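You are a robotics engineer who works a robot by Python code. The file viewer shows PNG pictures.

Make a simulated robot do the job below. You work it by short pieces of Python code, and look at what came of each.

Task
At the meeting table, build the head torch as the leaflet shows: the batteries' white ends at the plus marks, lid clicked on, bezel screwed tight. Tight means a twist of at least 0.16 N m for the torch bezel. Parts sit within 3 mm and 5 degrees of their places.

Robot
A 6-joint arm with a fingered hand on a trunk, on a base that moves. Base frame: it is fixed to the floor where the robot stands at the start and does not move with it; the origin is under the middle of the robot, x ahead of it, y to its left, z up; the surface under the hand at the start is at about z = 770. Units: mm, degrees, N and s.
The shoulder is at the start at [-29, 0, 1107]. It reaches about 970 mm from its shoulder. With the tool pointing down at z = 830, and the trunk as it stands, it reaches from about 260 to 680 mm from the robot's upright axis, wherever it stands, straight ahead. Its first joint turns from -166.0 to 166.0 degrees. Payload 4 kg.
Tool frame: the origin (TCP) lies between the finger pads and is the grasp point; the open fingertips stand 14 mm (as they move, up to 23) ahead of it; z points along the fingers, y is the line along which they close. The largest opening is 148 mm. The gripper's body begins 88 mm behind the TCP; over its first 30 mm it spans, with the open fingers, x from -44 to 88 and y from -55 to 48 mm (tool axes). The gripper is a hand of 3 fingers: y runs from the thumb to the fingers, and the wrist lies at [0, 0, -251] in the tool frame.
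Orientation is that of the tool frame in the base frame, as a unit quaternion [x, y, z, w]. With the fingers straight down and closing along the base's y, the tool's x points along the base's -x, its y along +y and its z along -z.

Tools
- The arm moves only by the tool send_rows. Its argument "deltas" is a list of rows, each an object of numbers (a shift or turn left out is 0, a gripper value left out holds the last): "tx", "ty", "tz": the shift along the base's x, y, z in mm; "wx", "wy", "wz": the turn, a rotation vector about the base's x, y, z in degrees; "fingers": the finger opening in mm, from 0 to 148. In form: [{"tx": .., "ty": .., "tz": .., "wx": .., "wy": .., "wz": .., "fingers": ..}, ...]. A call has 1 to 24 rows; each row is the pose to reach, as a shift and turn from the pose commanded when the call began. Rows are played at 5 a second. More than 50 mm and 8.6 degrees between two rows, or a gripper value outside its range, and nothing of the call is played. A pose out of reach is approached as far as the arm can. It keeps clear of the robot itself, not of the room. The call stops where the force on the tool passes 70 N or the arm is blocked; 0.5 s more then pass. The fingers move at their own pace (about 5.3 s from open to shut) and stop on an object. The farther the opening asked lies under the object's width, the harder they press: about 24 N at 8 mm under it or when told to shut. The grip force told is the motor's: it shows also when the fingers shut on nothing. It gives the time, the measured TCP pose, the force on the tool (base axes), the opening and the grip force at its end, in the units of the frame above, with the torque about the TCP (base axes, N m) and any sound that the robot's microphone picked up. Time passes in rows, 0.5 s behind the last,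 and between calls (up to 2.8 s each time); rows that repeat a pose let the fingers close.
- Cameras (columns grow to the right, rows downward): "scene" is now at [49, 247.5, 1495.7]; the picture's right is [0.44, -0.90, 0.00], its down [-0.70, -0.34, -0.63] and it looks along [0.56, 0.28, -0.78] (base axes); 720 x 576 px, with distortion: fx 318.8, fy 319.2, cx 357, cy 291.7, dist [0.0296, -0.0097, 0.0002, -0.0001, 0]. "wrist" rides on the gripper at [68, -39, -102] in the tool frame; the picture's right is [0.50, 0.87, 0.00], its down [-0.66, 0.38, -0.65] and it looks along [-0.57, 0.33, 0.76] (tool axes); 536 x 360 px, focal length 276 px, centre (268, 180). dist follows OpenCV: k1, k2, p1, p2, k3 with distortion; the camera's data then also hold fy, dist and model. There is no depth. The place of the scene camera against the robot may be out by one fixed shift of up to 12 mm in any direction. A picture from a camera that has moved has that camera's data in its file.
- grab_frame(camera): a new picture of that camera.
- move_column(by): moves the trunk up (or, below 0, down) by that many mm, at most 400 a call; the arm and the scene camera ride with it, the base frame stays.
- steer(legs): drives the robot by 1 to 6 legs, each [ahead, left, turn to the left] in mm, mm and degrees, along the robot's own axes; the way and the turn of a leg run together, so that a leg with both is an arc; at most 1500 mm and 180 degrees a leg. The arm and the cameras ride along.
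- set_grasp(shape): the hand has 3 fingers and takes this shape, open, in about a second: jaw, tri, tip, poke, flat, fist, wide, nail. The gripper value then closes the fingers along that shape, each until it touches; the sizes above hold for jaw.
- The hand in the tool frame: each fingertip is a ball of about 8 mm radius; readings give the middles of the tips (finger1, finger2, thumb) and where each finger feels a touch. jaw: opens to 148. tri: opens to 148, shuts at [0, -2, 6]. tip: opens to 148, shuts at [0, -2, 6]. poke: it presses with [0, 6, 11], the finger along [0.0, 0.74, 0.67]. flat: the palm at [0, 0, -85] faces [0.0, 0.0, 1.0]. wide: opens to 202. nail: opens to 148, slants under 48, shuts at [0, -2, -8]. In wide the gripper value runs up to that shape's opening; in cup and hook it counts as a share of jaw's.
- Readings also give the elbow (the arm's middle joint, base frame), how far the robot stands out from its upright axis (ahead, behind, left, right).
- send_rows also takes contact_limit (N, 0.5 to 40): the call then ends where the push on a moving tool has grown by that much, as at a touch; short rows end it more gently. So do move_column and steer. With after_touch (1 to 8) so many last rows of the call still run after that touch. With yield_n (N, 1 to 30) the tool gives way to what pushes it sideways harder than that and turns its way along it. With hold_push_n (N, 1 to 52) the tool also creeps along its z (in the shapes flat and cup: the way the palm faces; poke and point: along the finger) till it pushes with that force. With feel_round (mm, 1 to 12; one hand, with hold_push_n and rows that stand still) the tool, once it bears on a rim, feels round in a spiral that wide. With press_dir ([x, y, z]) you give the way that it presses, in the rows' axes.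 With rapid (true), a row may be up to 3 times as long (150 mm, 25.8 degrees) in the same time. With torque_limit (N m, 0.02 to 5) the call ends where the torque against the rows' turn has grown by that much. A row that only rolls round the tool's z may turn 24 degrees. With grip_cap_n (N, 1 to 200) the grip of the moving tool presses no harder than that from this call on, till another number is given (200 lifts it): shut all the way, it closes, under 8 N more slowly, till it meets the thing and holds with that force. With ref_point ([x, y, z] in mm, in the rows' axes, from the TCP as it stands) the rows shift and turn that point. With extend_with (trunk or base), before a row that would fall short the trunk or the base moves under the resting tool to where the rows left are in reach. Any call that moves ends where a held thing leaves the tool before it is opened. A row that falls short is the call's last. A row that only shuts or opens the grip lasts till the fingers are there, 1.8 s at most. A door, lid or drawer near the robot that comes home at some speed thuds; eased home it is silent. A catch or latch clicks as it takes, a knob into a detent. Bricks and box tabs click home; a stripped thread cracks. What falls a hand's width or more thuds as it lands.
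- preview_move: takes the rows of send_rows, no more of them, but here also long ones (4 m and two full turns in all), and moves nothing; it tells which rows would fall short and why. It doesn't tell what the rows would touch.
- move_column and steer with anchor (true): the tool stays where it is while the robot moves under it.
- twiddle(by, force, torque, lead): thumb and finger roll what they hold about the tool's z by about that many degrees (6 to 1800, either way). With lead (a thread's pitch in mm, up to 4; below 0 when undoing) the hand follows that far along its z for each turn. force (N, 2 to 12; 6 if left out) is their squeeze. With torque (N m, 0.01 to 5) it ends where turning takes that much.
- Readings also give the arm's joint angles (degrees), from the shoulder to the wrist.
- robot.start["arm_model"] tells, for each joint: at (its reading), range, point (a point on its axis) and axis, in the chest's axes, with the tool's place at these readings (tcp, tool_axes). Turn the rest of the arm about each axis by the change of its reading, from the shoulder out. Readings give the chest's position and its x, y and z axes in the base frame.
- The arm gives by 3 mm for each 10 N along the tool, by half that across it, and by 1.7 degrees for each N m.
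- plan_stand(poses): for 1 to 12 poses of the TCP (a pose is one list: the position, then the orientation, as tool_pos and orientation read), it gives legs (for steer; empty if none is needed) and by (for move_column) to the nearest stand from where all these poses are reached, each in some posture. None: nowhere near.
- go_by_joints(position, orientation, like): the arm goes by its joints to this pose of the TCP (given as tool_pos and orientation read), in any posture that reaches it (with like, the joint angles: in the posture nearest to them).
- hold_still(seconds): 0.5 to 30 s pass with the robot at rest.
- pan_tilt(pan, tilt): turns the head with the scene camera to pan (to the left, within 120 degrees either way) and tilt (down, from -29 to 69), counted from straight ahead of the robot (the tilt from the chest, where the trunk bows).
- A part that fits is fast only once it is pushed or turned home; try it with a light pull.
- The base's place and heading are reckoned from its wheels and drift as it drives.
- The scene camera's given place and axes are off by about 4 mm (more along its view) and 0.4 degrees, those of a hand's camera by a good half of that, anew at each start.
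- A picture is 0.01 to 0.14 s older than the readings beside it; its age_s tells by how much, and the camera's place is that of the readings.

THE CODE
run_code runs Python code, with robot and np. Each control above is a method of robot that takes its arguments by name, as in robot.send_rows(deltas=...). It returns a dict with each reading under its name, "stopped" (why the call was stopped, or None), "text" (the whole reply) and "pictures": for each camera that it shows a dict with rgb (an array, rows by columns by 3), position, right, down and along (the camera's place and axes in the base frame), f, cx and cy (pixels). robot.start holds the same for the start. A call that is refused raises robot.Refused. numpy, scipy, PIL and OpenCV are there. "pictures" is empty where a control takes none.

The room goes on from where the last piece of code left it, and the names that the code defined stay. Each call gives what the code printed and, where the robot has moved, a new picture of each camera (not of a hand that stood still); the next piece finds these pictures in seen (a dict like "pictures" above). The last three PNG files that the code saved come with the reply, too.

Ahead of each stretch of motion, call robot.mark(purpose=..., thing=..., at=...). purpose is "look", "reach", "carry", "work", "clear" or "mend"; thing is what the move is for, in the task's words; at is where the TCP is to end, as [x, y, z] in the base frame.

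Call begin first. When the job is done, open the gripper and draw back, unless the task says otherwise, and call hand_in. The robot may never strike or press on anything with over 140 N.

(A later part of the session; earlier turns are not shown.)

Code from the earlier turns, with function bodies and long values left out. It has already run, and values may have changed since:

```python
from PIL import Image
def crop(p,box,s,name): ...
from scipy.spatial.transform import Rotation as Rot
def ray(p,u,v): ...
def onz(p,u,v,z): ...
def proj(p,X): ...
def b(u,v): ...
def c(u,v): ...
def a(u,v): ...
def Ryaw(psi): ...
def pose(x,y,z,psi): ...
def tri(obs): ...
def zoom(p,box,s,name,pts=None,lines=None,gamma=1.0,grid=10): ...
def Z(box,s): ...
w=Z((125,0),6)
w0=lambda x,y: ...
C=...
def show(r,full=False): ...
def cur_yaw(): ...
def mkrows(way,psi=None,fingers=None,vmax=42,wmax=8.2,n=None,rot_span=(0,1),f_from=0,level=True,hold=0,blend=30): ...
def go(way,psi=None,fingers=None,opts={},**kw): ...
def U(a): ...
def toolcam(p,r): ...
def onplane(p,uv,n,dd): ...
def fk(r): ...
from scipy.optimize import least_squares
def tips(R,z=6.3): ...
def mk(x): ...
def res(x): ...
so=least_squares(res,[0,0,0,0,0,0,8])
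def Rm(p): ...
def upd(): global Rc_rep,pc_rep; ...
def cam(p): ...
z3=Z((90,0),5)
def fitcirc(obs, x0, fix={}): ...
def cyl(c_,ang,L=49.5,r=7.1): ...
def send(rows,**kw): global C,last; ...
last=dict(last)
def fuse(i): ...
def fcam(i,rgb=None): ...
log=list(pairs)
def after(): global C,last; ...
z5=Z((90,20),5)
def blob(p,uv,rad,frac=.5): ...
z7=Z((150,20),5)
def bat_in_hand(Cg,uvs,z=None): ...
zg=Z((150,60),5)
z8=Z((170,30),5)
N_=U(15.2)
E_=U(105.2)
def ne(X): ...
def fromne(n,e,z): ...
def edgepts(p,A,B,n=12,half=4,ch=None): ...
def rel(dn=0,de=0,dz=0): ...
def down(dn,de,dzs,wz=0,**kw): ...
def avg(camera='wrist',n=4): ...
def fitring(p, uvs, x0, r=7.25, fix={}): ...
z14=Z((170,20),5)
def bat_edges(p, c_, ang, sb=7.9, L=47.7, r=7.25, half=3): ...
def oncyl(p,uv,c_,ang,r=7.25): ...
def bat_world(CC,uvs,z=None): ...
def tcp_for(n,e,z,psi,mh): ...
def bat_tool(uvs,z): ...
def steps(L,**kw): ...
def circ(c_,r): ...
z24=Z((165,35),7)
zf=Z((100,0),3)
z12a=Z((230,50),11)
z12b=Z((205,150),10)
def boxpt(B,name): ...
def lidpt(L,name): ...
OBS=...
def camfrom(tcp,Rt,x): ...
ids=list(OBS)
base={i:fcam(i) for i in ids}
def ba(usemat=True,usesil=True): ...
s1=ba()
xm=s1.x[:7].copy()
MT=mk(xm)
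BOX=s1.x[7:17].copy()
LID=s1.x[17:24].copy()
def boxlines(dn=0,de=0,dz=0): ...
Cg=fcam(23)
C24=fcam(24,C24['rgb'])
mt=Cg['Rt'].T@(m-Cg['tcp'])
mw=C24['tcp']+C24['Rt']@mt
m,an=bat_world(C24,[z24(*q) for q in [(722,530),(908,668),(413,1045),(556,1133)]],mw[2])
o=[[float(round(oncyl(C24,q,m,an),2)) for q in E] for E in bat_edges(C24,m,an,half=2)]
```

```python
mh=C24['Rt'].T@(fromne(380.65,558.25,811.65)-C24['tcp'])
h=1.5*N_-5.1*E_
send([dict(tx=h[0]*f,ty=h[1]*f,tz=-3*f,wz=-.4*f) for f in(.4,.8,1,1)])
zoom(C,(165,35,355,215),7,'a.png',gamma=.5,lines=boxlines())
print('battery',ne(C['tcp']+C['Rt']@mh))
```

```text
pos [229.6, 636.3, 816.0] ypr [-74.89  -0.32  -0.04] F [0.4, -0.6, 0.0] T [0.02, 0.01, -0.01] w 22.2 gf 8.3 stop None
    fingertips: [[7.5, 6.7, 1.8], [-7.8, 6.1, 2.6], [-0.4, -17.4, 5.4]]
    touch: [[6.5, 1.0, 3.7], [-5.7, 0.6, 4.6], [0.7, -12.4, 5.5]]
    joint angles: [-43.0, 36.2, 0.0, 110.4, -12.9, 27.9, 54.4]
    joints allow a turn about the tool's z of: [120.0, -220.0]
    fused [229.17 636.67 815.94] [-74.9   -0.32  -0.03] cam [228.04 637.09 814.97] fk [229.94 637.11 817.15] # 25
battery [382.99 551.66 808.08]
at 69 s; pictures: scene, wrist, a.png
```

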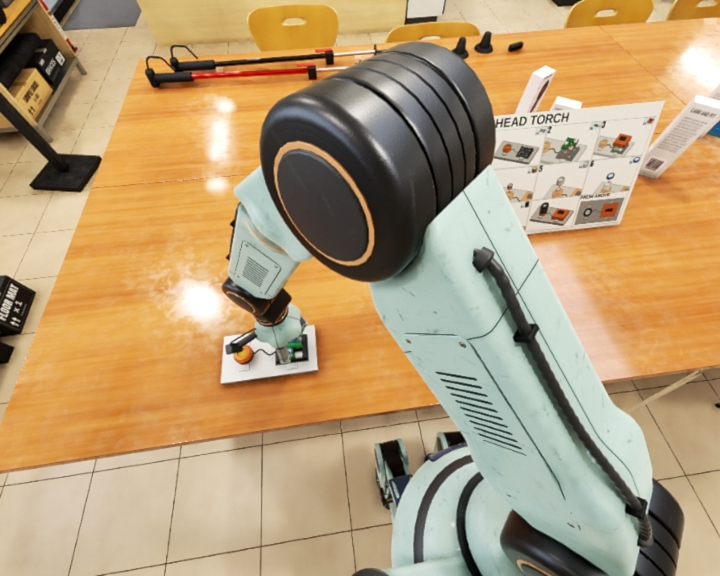

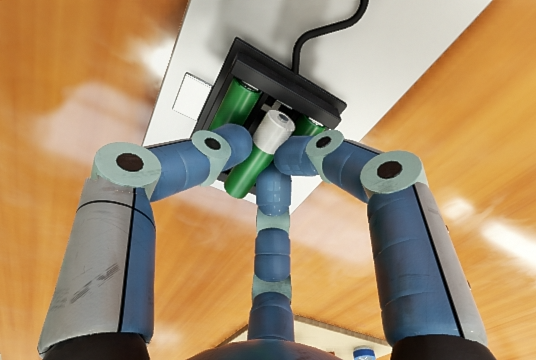

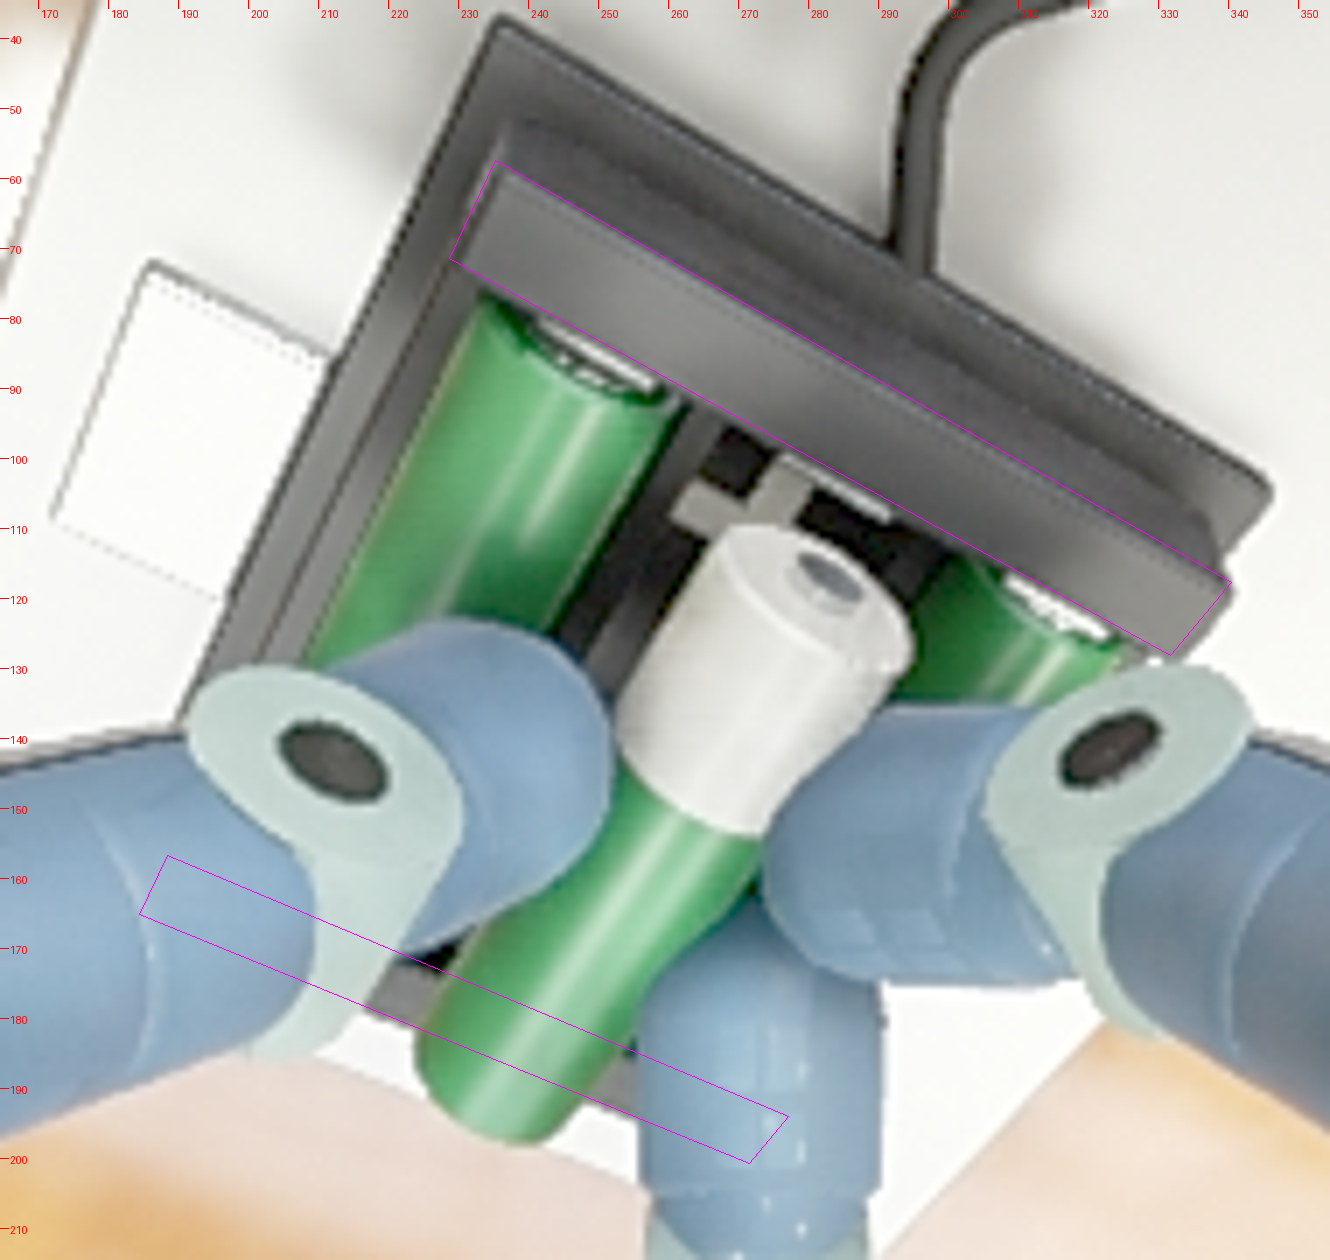

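```python
steps([(-.3,1.0,0),(-.3,1.0,0)])
zoom(C,(165,35,355,215),7,'a.png',gamma=.5,lines=boxlines())
print('battery',ne(C['tcp']+C['Rt']@mh))
```

```text
pos [228.5, 638.4, 816.9] ypr [-74.72  -0.32  -0.04] F [0.3, -0.9, 0.4] T [0.03, -0.03, -0.03] w 22.2 gf 7.6 stop None
    fingertips: [[7.5, 6.7, 1.8], [-7.8, 6.1, 2.6], [-0.4, -17.4, 5.4]]
    touch: [[7.2, 1.0, 3.8], [-5.6, 0.8, 4.5], [-0.1, -11.6, 6.7]]
    joint angles: [-43.1, 36.3, 0.0, 110.2, -12.9, 28.0, 54.4]
    joints allow a turn about the tool's z of: [120.0, -220.0]
    fused [228.54 638.26 816.4 ] [-74.78  -0.26  -0.06] cam [227.13 638.73 816.03] fk [229.79 638.37 817.06] # 26
battery [382.79 553.36 808.53]
at 70 s; pictures: scene, wrist, a.png
```

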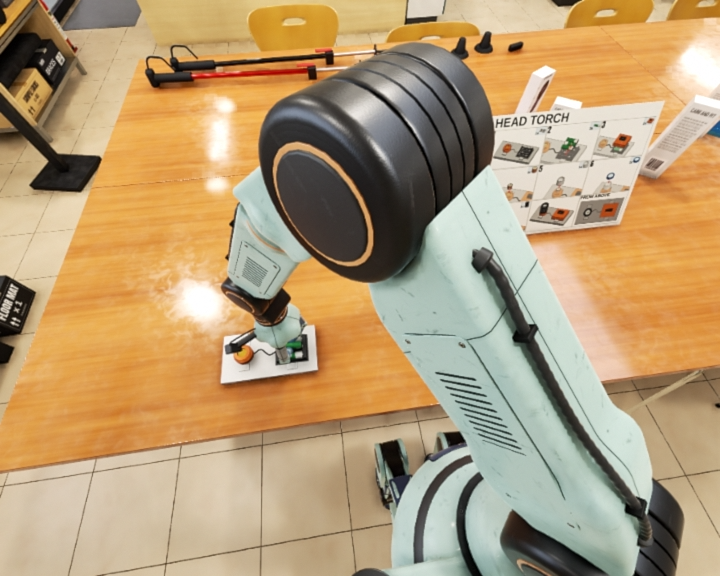

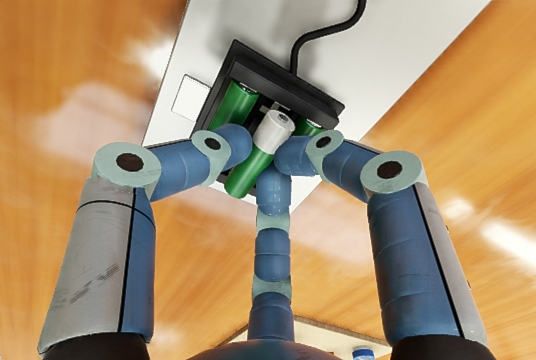

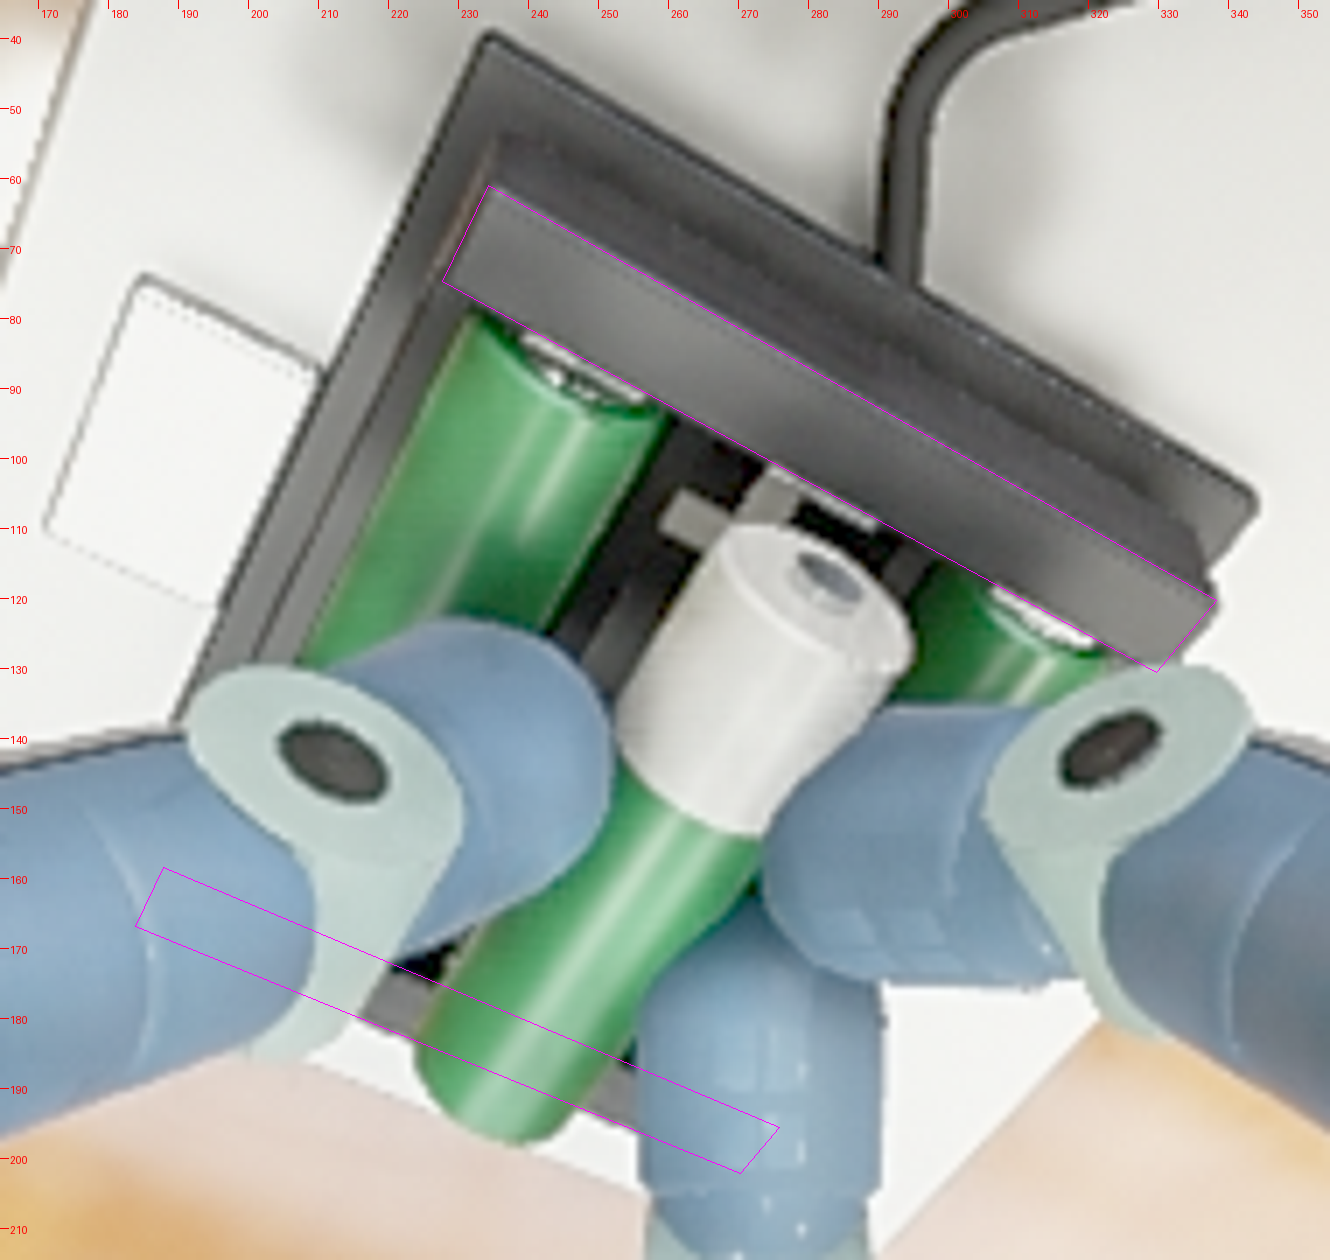

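```python
robot.mark(purpose='clear',thing='third battery',at=[228.5,638.3,815.5])
steps([(-.3,0,-1),(-.3,0,-1,28),(-.3,0,-1,28)])
zoom(C,(165,35,355,215),7,'a.png',gamma=.5)
```

```text
pos [228.2, 637.7, 816.1] ypr [-74.89  -0.25   0.05] F [1.3, 0.5, 6.5] T [0.0, 0.03, 0.01] w 29.2 gf 0.0 stop None
    mean force: [0.08, 0.25, 4.46]
    fingertips: [[18.6, 10.8, 6.2], [-19.9, 11.0, 6.6], [0.2, -22.1, 6.3]]
    touch: [[16.2, 13.2, 15.0], [-15.6, 12.8, 15.2], [1.5, -24.3, 14.6]]
    joint angles: [-43.1, 36.2, 0.0, 110.4, -13.0, 27.9, 54.5]
    joints allow a turn about the tool's z of: [120.0, -220.0]
    fused [228.36 637.01 816.54] [-74.86  -0.25   0.02] cam [227.87 636.55 816.78] fk [229.27 637.31 817.38] # 27
at 71 s; pictures: scene, wrist, a.png
```

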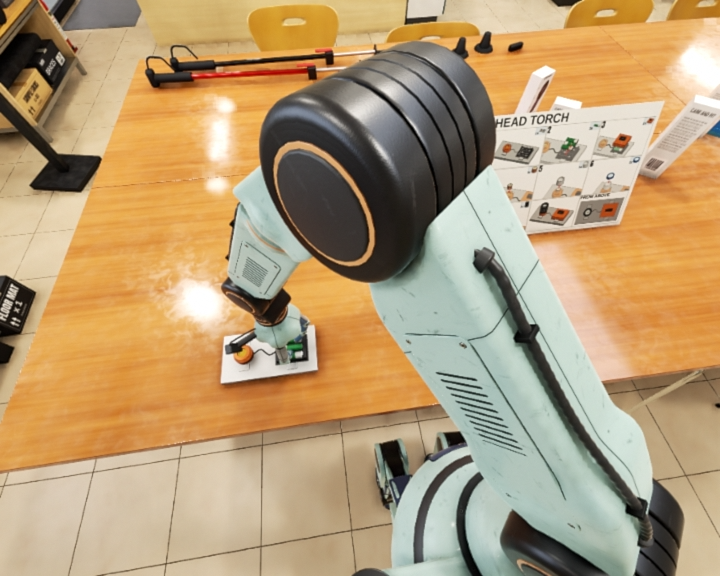

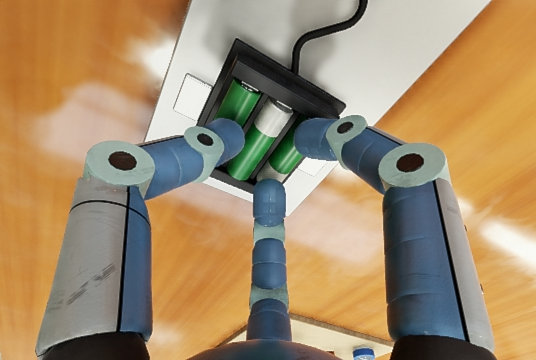

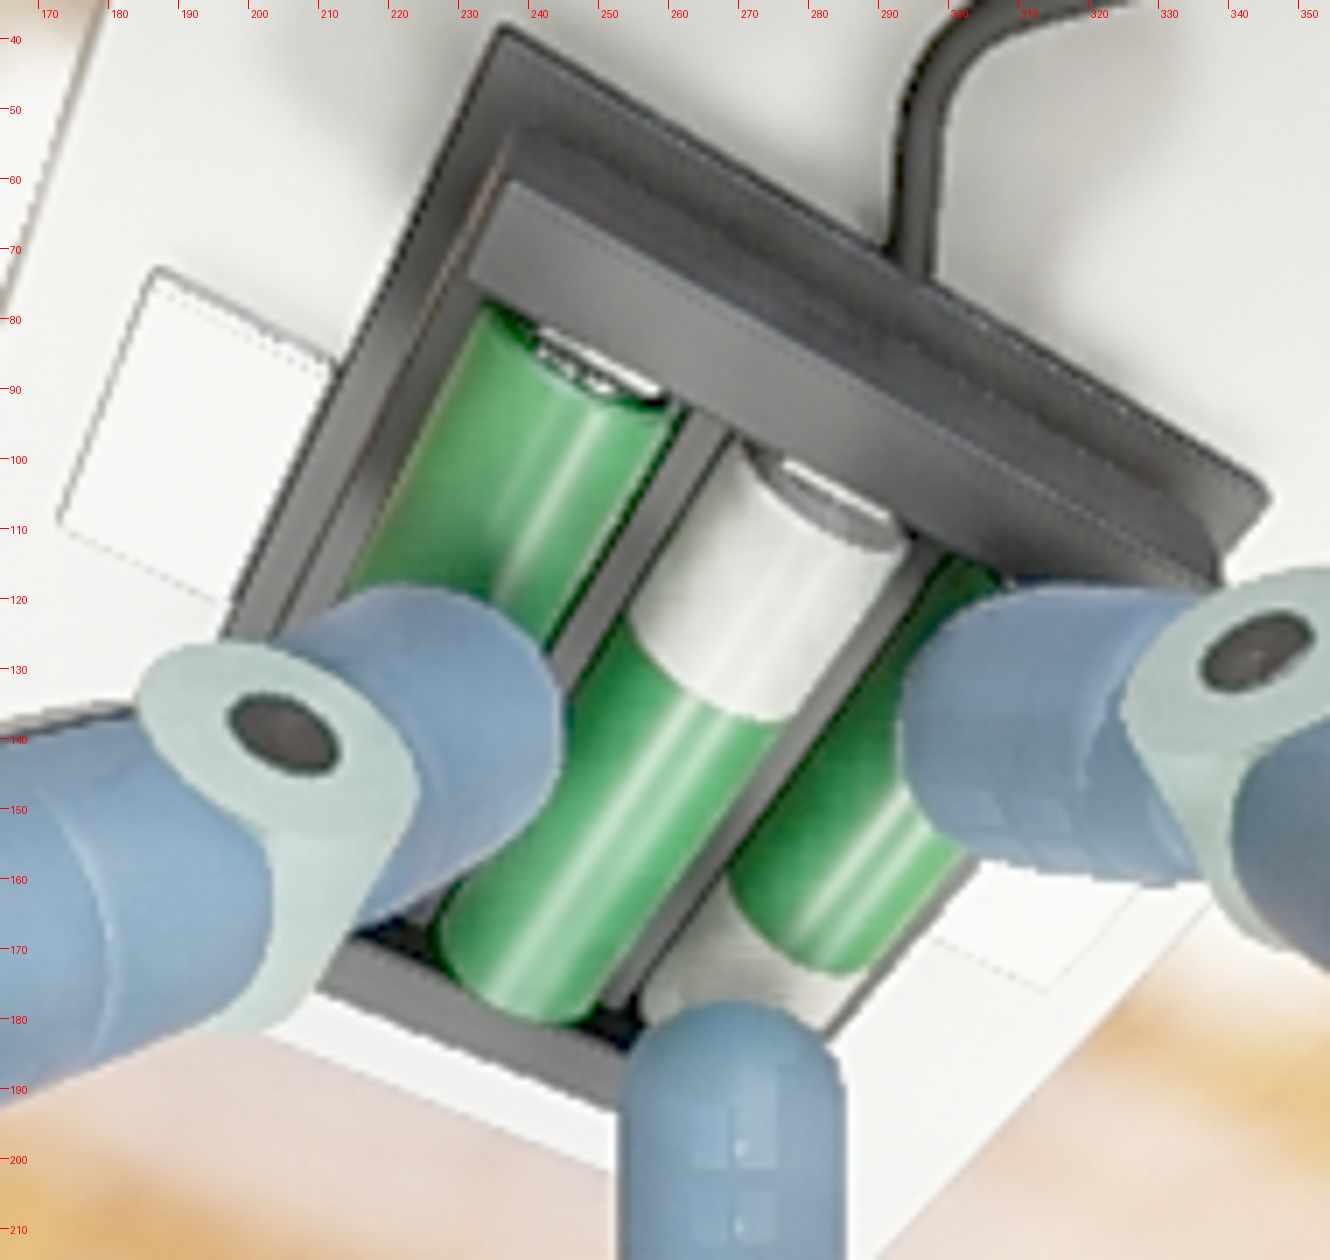

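```python
C27=C
C21=fcam(21);C23=fcam(23);C3=fcam(3)
zoom(C23,(360,80,536,230),7,'a.png',gamma=.6)
zoom(fcam(16),(410,160,536,290),7,'b.png',gamma=.6)
print(tri([(C21,zf(1118,395)),(C3,z3(315,1036))]),onz(C21,*zf(1087,366),LID[2]),onz(C3,*z3(339,977),LID[2]))
zoom(C27,(120,0,536,240),3,'c.png',gamma=1.3,grid=20)
```

```text
(array([573.75, 411.88, 802.46]), [array([1.4, 1. ]), array([ 0. , -1.4])]) [571.22 411.48 794.3 ] [573.13 412.16 794.3 ]
at 71 s; pictures: a.png, b.png, c.png
```

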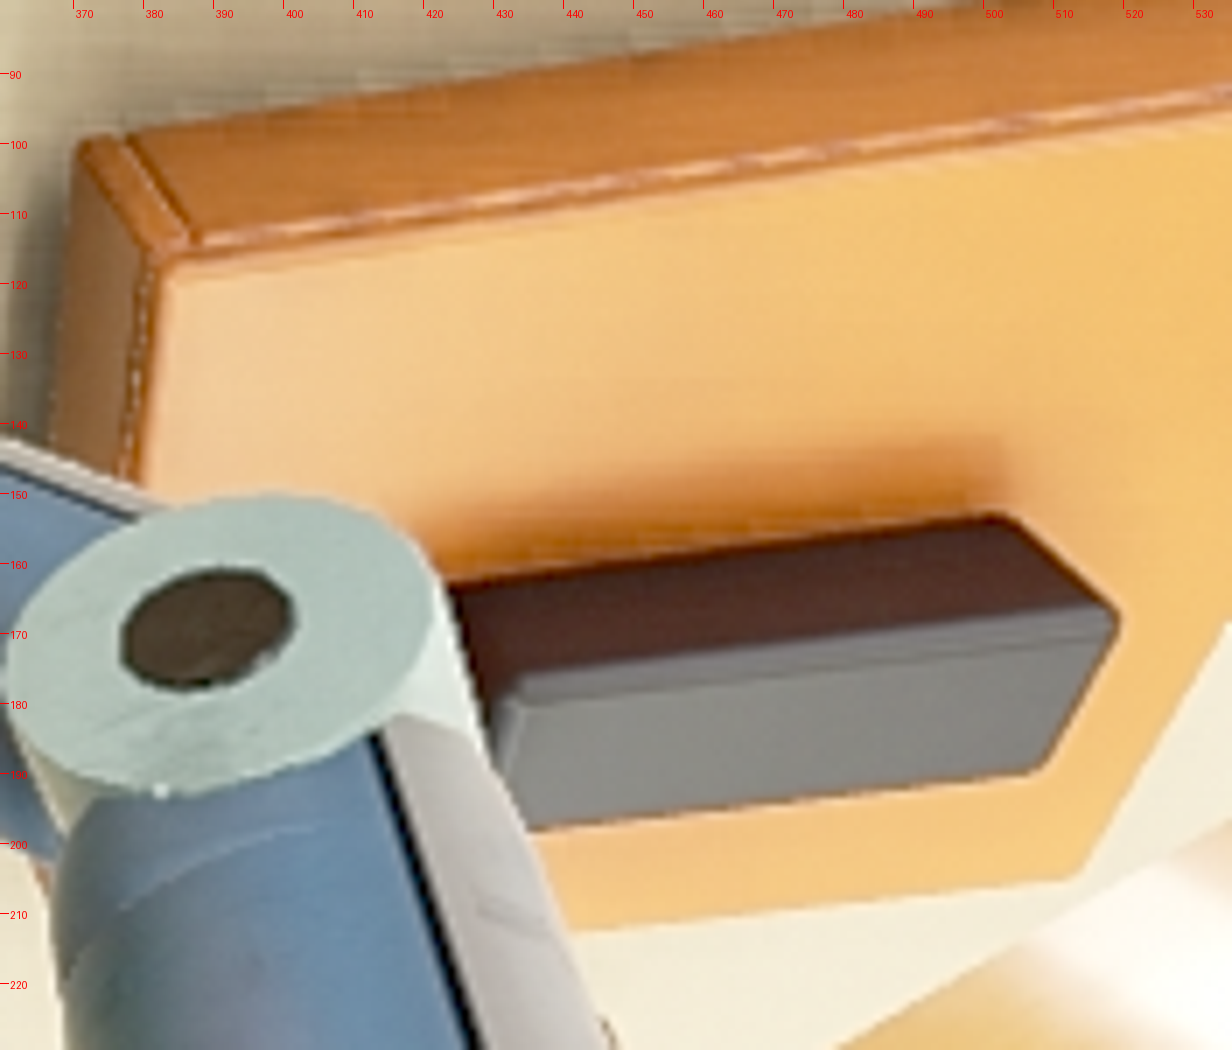

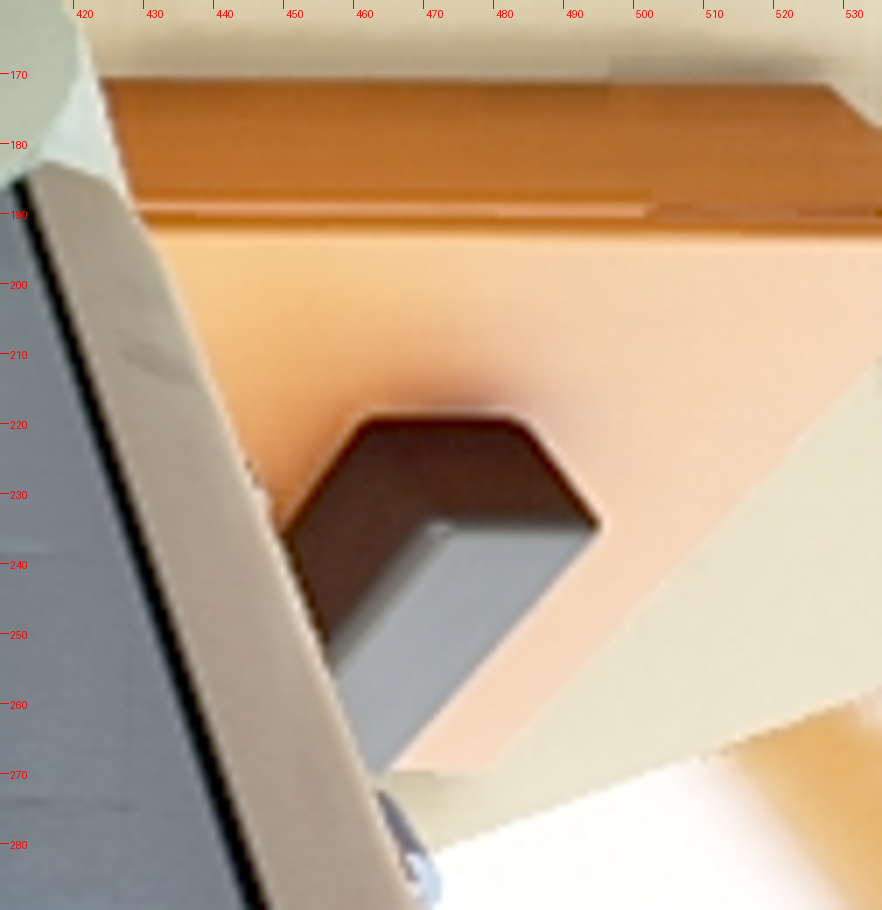

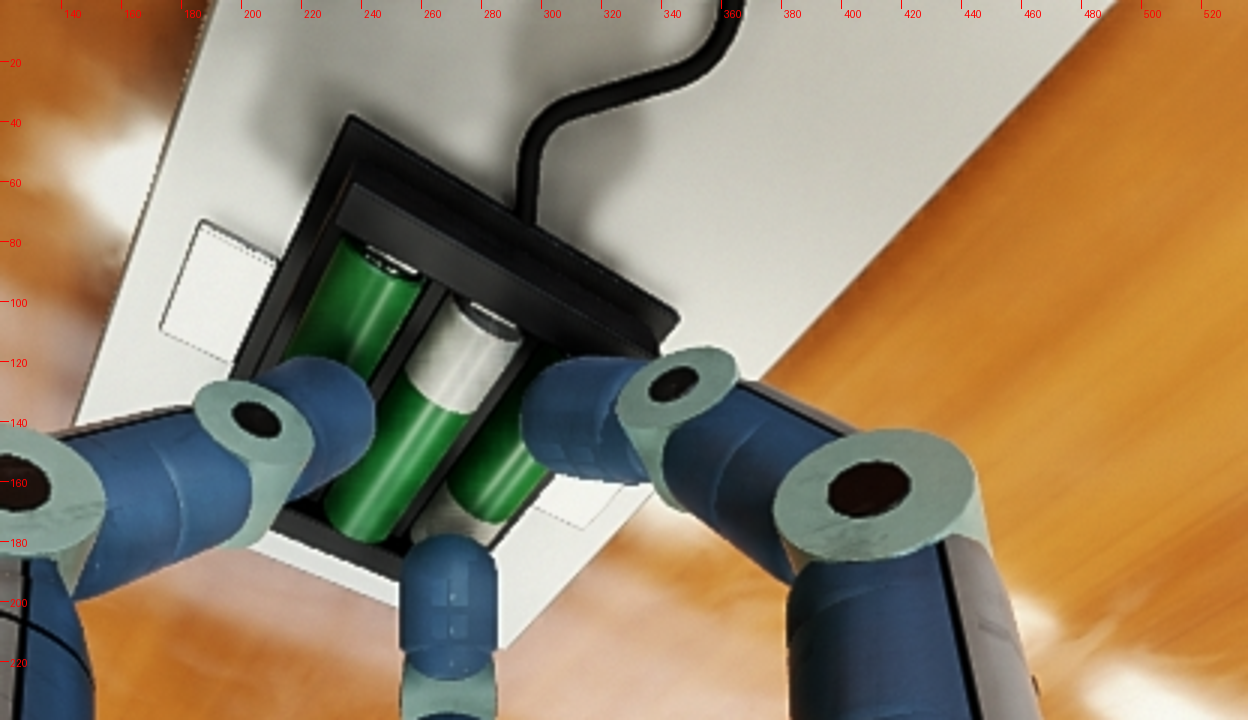

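```python
t=np.array([LID[0],LID[1],826])+1.5*U(54.3)
robot.mark(purpose='reach',thing='battery lid',at=[float(t[0]),float(t[1]),793.5])
p=np.array(last['tool_pos'])
rows=mkrows([[p[0],p[1],868],[t[0],t[1],872],t],-35.7,92,vmax=38,f_from=.1,hold=1);print(len(rows))
pv=robot.preview_move(deltas=rows)['text'];print(pv)
if pv.startswith('every'): send(rows)
def lidlines(L):
    return [[lidpt(L,'lid'+k) for k in '12341']]+[[lidpt(L,'lid'+k),lidpt(L,'lid'+k+'b')] for k in '1234']
zoom(C,(150,20,390,220),5,'a.png',grid=20,lines=lidlines(LID))
```

```text
17
every row is in reach
fingertips at the last pose, as now bent (base frame): [[556.0, 417.0, 818.0], [589.0, 394.0, 818.0], [553.0, 379.0, 818.0]]
pos [568.0, 395.8, 824.1] ypr [-35.64   0.44  -0.14] F [0.5, 0.1, -0.2] T [0.01, 0.02, 0.0] w 91.8 gf 0.1 stop None
    fingertips: [[47.1, 27.5, 6.2], [-46.3, 26.6, 6.3], [0.5, -53.8, 5.7]]
    joint angles: [0.0, 47.4, 0.0, 77.6, 0.2, 46.8, -39.3]
    joints allow a turn about the tool's z of: [210.0, -130.0]
    fused [567.32 395.84 823.55] [-35.65   0.42  -0.14] cam [566.51 395.52 823.34] fk [567.69 396.38 824.35] # 28
at 75 s; pictures: scene, wrist, a.png
```

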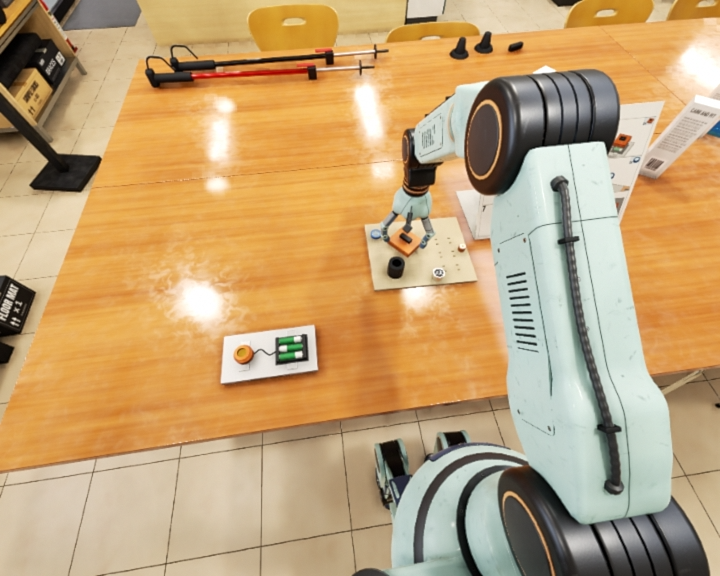

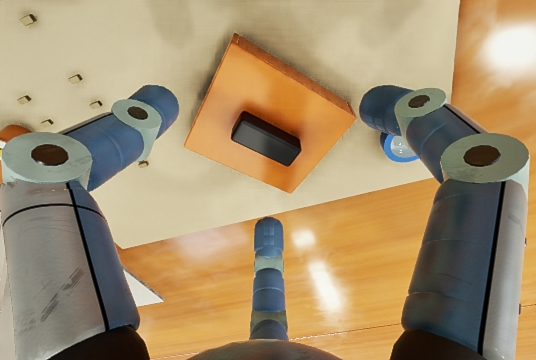

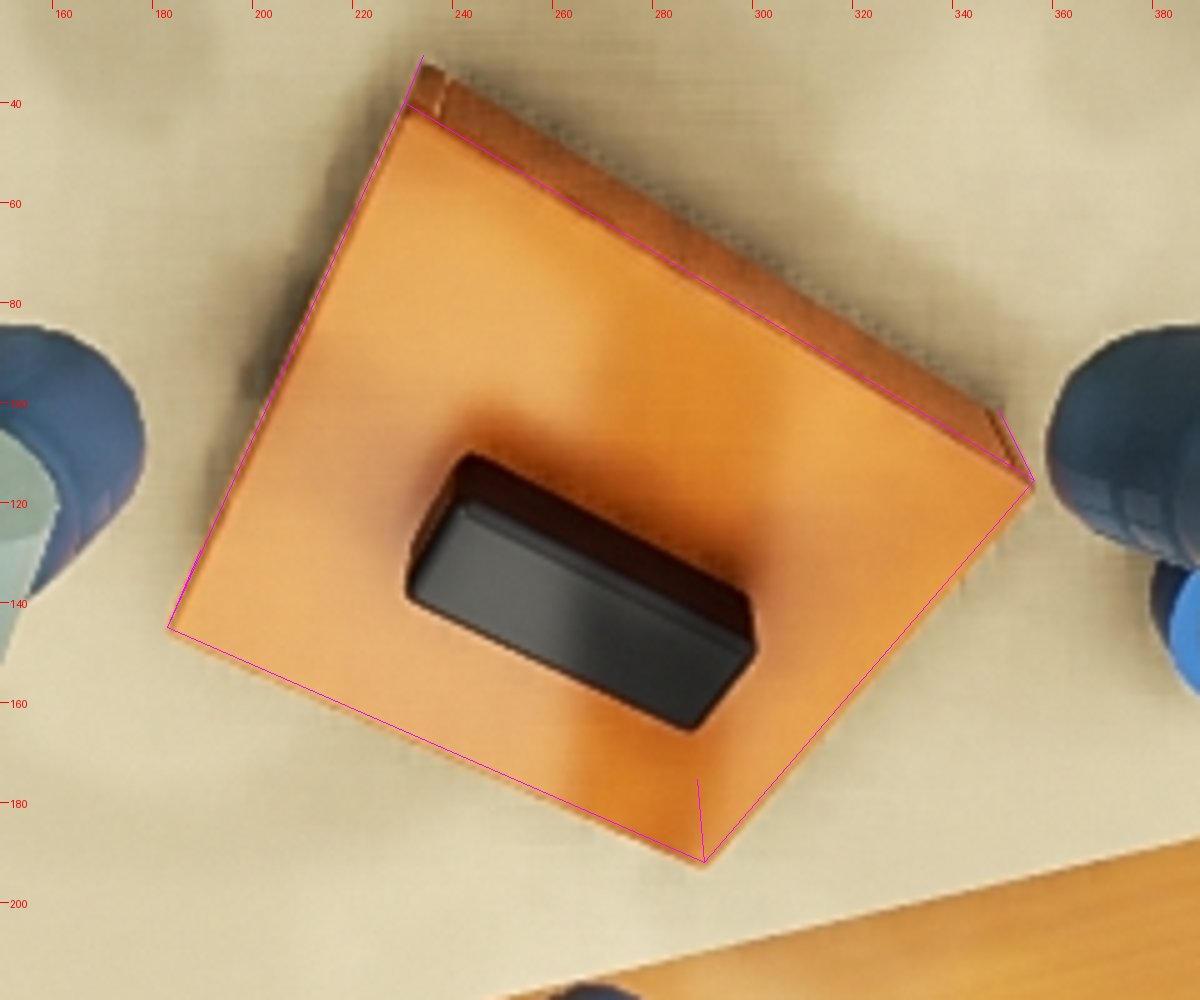

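```python
rows=mkrows([[566.6,395.7,793.2]],-35.7,vmax=10)
rows+=[dict(rows[-1])]+[dict(rows[-1],fingers=64) for i in range(2)]
send(rows,grip_cap_n=14)
Cg=C;ig=len(log)-1
zoom(C,(130,30,410,250),5,'a.png',grid=20,lines=lidlines(LID))
```

```text
pos [566.4, 395.6, 794.8] ypr [-35.64  -0.43  -0.22] F [-0.5, 0.0, 0.4] T [-0.03, -0.01, 0.0] w 69.0 gf 13.7 stop None
    mean force: [-0.01, 0.06, 0.35]
    fingertips: [[38.3, 20.9, 6.3], [-37.3, 20.5, 4.9], [-0.1, -41.9, 6.2]]
    touch: [[31.6, 20.8, 6.0], [-32.8, 20.2, 4.4], [0.2, -37.2, 5.4]]
    joint angles: [-0.3, 50.0, 0.0, 77.8, -0.6, 43.5, -38.3]
    joints allow a turn about the tool's z of: [210.0, -130.0]
    fused [566.21 396.12 794.77] [-35.68  -0.46  -0.24] cam [565.6  395.66 794.54] fk [566.78 397.1  795.87] # 29
at 78 s; pictures: scene, wrist, a.png
```

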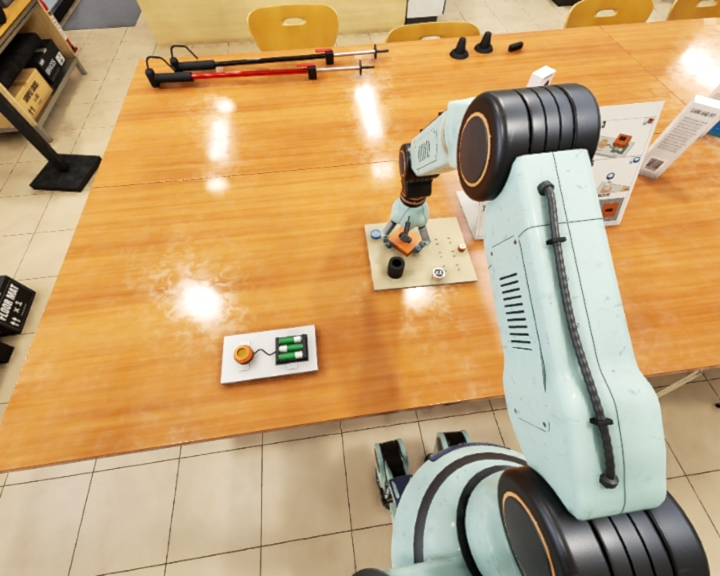

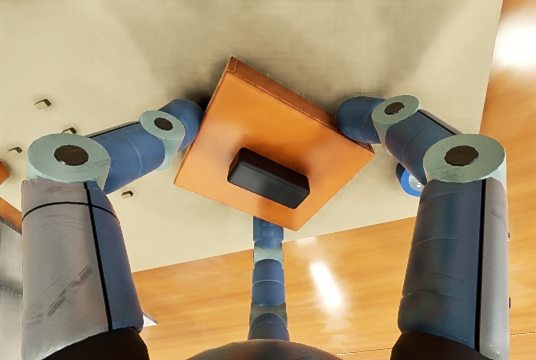

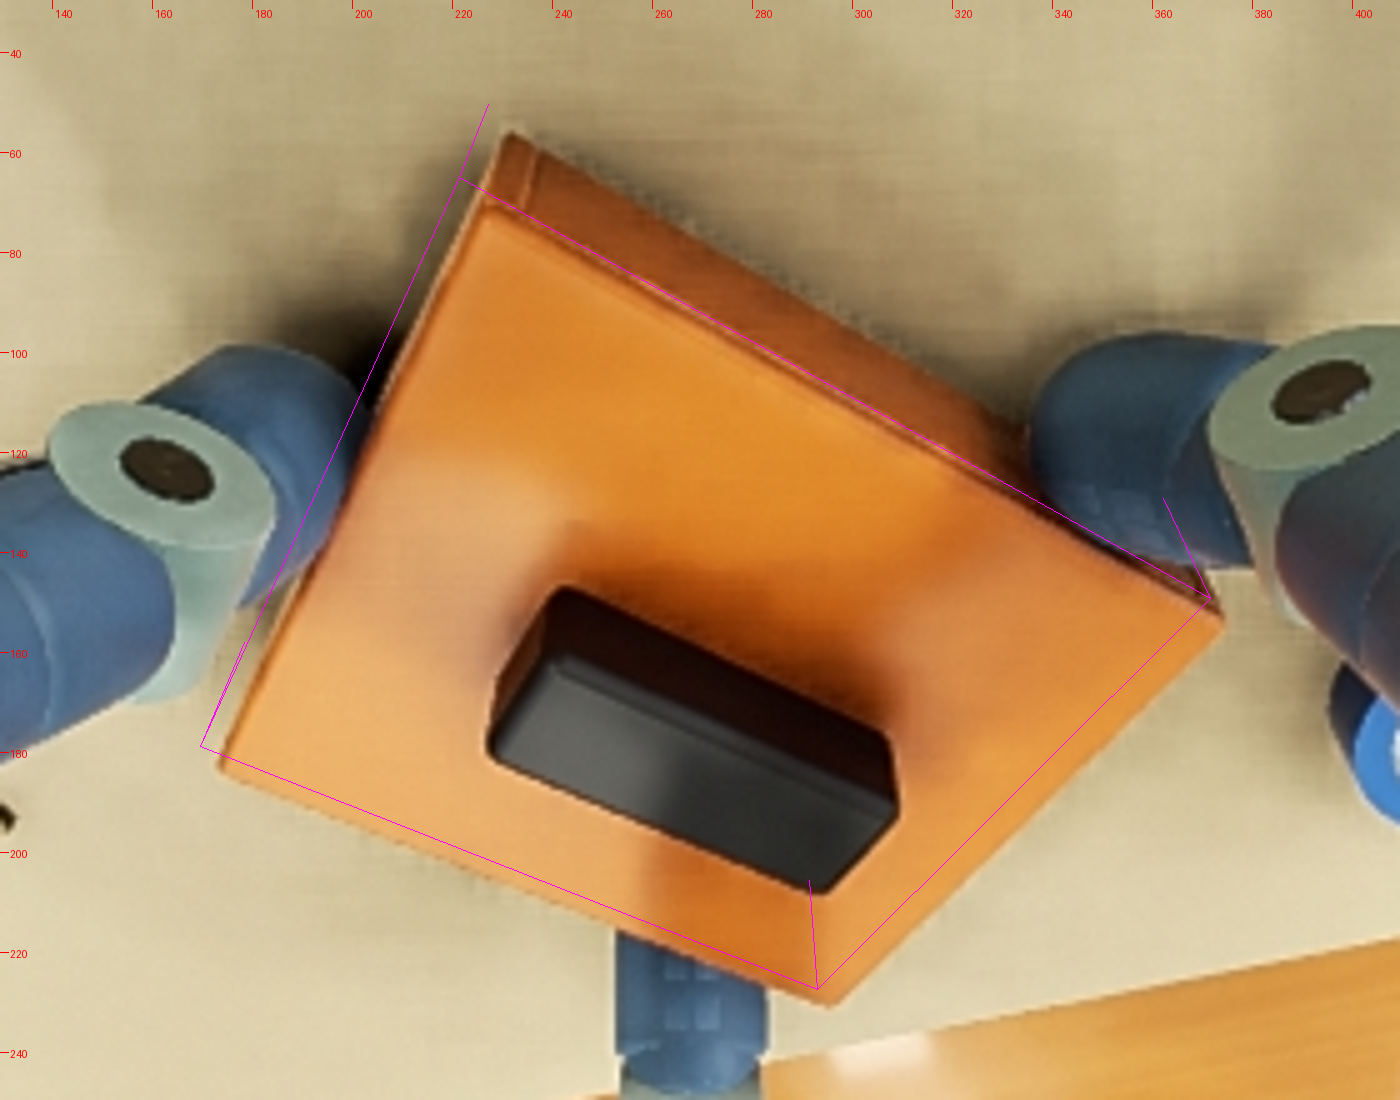

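```python
z29=Z((130,30),5)
LO=dict(lid2=z29(484,204),lid2b=z29(510,129),lid3=z29(1227,622),lid4=z29(832,1008),lid1=z29(214,767))
def fitlid(p,LO,L0):
    def f(x):
        L=np.r_[x[:4],LID[4:]];return (proj(p,[lidpt(L,n) for n in LO])-np.array(list(LO.values()))).ravel()
    s=least_squares(f,L0);print('lid',s.x,s.fun);return s.x
Lg=fitlid(Cg,LO,LID[:4])
ml=Cg['Rt'].T@(Lg[:3]-Cg['tcp']);dang=Lg[3]-90-cur_yaw();print(ml,dang)
psi=15.3-dang;t=tcp_for(382.1,552.9,824,psi,ml);print(t)
robot.mark(purpose='carry',thing='battery lid onto the battery box',at=[float(t[0]),float(t[1]),804])
p=np.array(last['tool_pos'])
rows=mkrows([[p[0],p[1],885],[t[0],t[1],868],t],psi,vmax=36,rot_span=(.2,.85),hold=1,blend=26,level=False);print(len(rows))
pv=robot.preview_move(deltas=rows)['text'];print(pv)
if pv.startswith('every'): send(rows)
zoom(C,(130,0,410,250),5,'a.png',grid=20,gamma=.6,lines=boxlines())
```

```text
lid [566.77 396.29 795.67  54.12] [-0.17  0.08 -0.08 -0.08  0.31  0.16 -0.36 -0.17  0.3  -0.05]
[-0.37  0.45 -0.9 ] -0.24802673851024082
[223.54 633.2  823.1 ]
19
every row is in reach
fingertips at the last pose, as now bent (base frame): [[182.0, 644.0, 816.0], [253.0, 664.0, 817.0], [234.0, 593.0, 816.0]]
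pos [222.3, 633.4, 823.4] ypr [15.4  -0.34 -0.05] F [-0.3, 1.4, -0.4] T [-0.03, -0.01, 0.0] w 68.9 gf 13.8 stop None
    fingertips: [[38.3, 20.9, 6.3], [-37.3, 20.5, 4.9], [-0.3, -40.6, 6.1]]
    touch: [[32.1, 21.1, 6.2], [-32.6, 20.9, 5.0], [0.4, -35.7, 6.4]]
    joint angles: [-43.6, 34.7, 0.0, 112.4, -13.6, 27.1, -34.6]
    joints allow a turn about the tool's z of: [200.0, -130.0]
    fused [221.78 632.78 822.31] [15.39 -0.36 -0.06] cam [220.75 632.22 820.94] fk [222.67 633.13 823.15] # 30
at 82 s; pictures: scene, wrist, a.png
```

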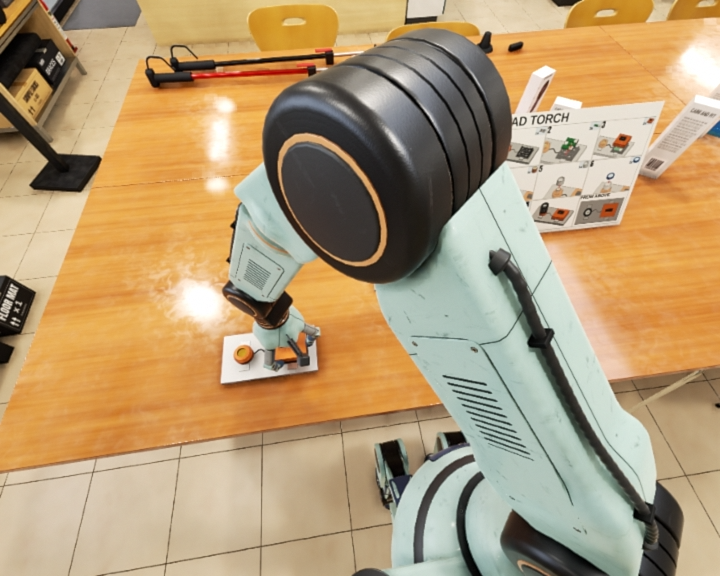

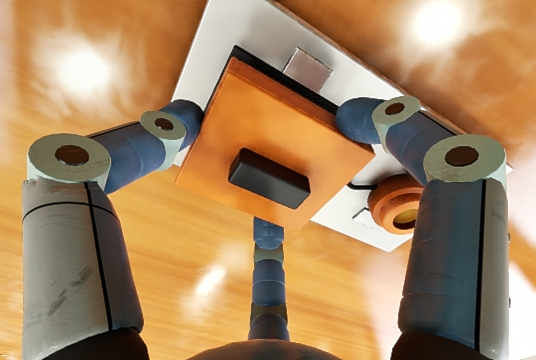

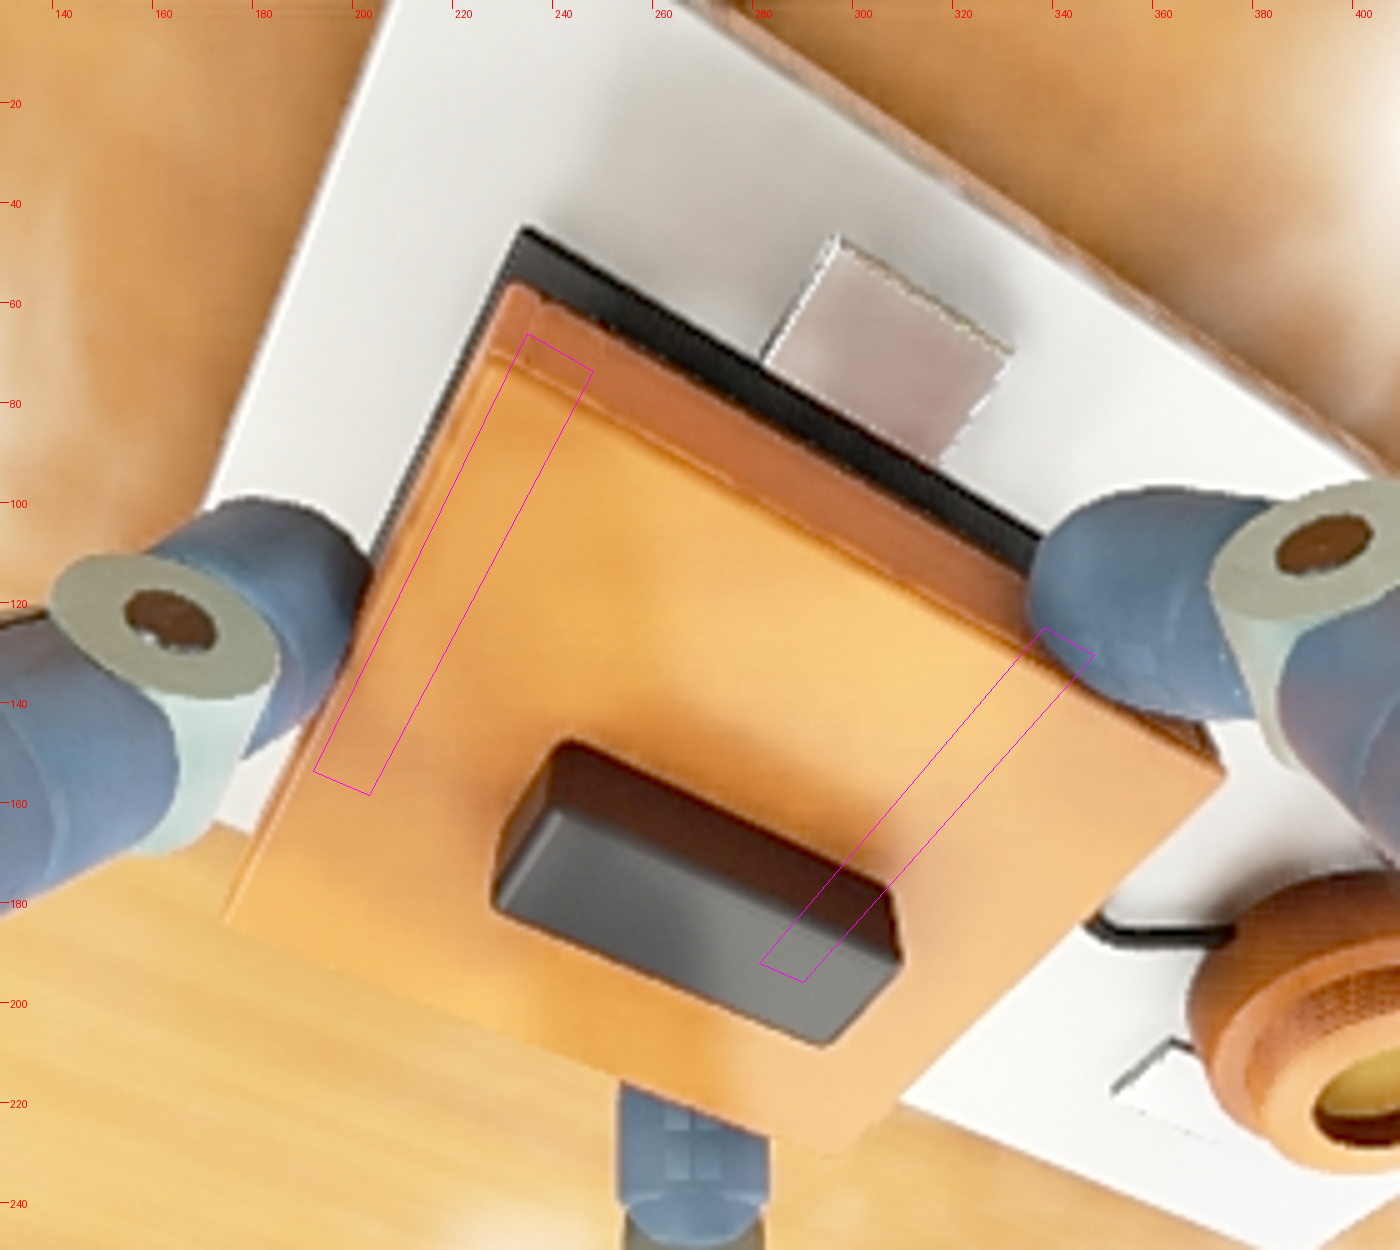

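```python
z30=Z((130,0),5);C30=fcam(30,avg());ZB=782.8
def L2(p,A,B,z,**k):
    X=np.array([ne(onz(p,*q,z)) for q in edgepts(p,A,B,**k)]);d=np.linalg.svd(X[:,:2]-X[:,:2].mean(0))[2][0]
    return X.mean(0),round((np.degrees(np.arctan2(d[1],d[0]))+45)%90-45,2)
C24=fcam(24,C24['rgb'])
print('24 near',L2(C24,z24(480,125),z24(345,400),ZB,half=2),'left',L2(C24,z24(520,116),z24(1200,527),ZB,half=2))
C17=fcam(17);print('17 right',L2(C17,z8(380,20),z8(745,236),ZB,half=2),[ne(onz(C17,*q,BOX[2]))-ne(boxpt(BOX,n)) for n,q in OBS[17].items() if n!='mm'])
print('30 near',L2(C30,z30(545,236),z30(750,354),ZB,half=2),L2(C30,z30(955,480),z30(1030,526),ZB,half=2),'right',L2(C30,z30(512,245),z30(378,535),ZB,half=2))
LO=dict(lid2=z30(489,357),lid2b=z30(514,281),lid3=z30(1229,774),lid4=z30(835,1160),lid1=z30(218,920))
Lg=fitlid(C30,LO,[222,633,823,105]);print(ne(Lg[:3]))
print('lid bottom near',L2(C30,z30(570,313),z30(1015,578),Lg[2]-17,half=2,ch=0),'right',L2(C30,z30(500,305),z30(385,545),Lg[2]-17,half=1.5,ch=0))
```

```text
24 near (array([350.77, 575.74, 782.8 ]), np.float64(0.03)) left (array([381.07, 588.51, 782.8 ]), np.float64(-0.07))
17 right (array([373.17, 517.06, 782.8 ]), np.float64(1.18)) [array([-0.43, -0.1 ,  0.  ]), array([-0.61, -0.2 ,  0.  ]), array([-0.73,  0.03,  0.  ])]
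30 near (array([351.15, 530.26, 782.8 ]), np.float64(0.01)) (array([351.18, 572.58, 782.8 ]), np.float64(-0.09)) right (array([370.24, 516.82, 782.8 ]), np.float64(-0.04))
lid [221.9  633.69 823.29 105.13] [-0.12  0.13 -0.1   0.09  0.5   0.07 -0.45 -0.32  0.12 -0.08]
[380.28 553.34 823.29]
lid bottom near (array([348.76, 544.78, 806.29]), np.float64(-0.02)) right (array([363.  , 517.08, 806.29]), np.float64(0.16))
at 83 s; pictures: none, as the robot has not moved
```

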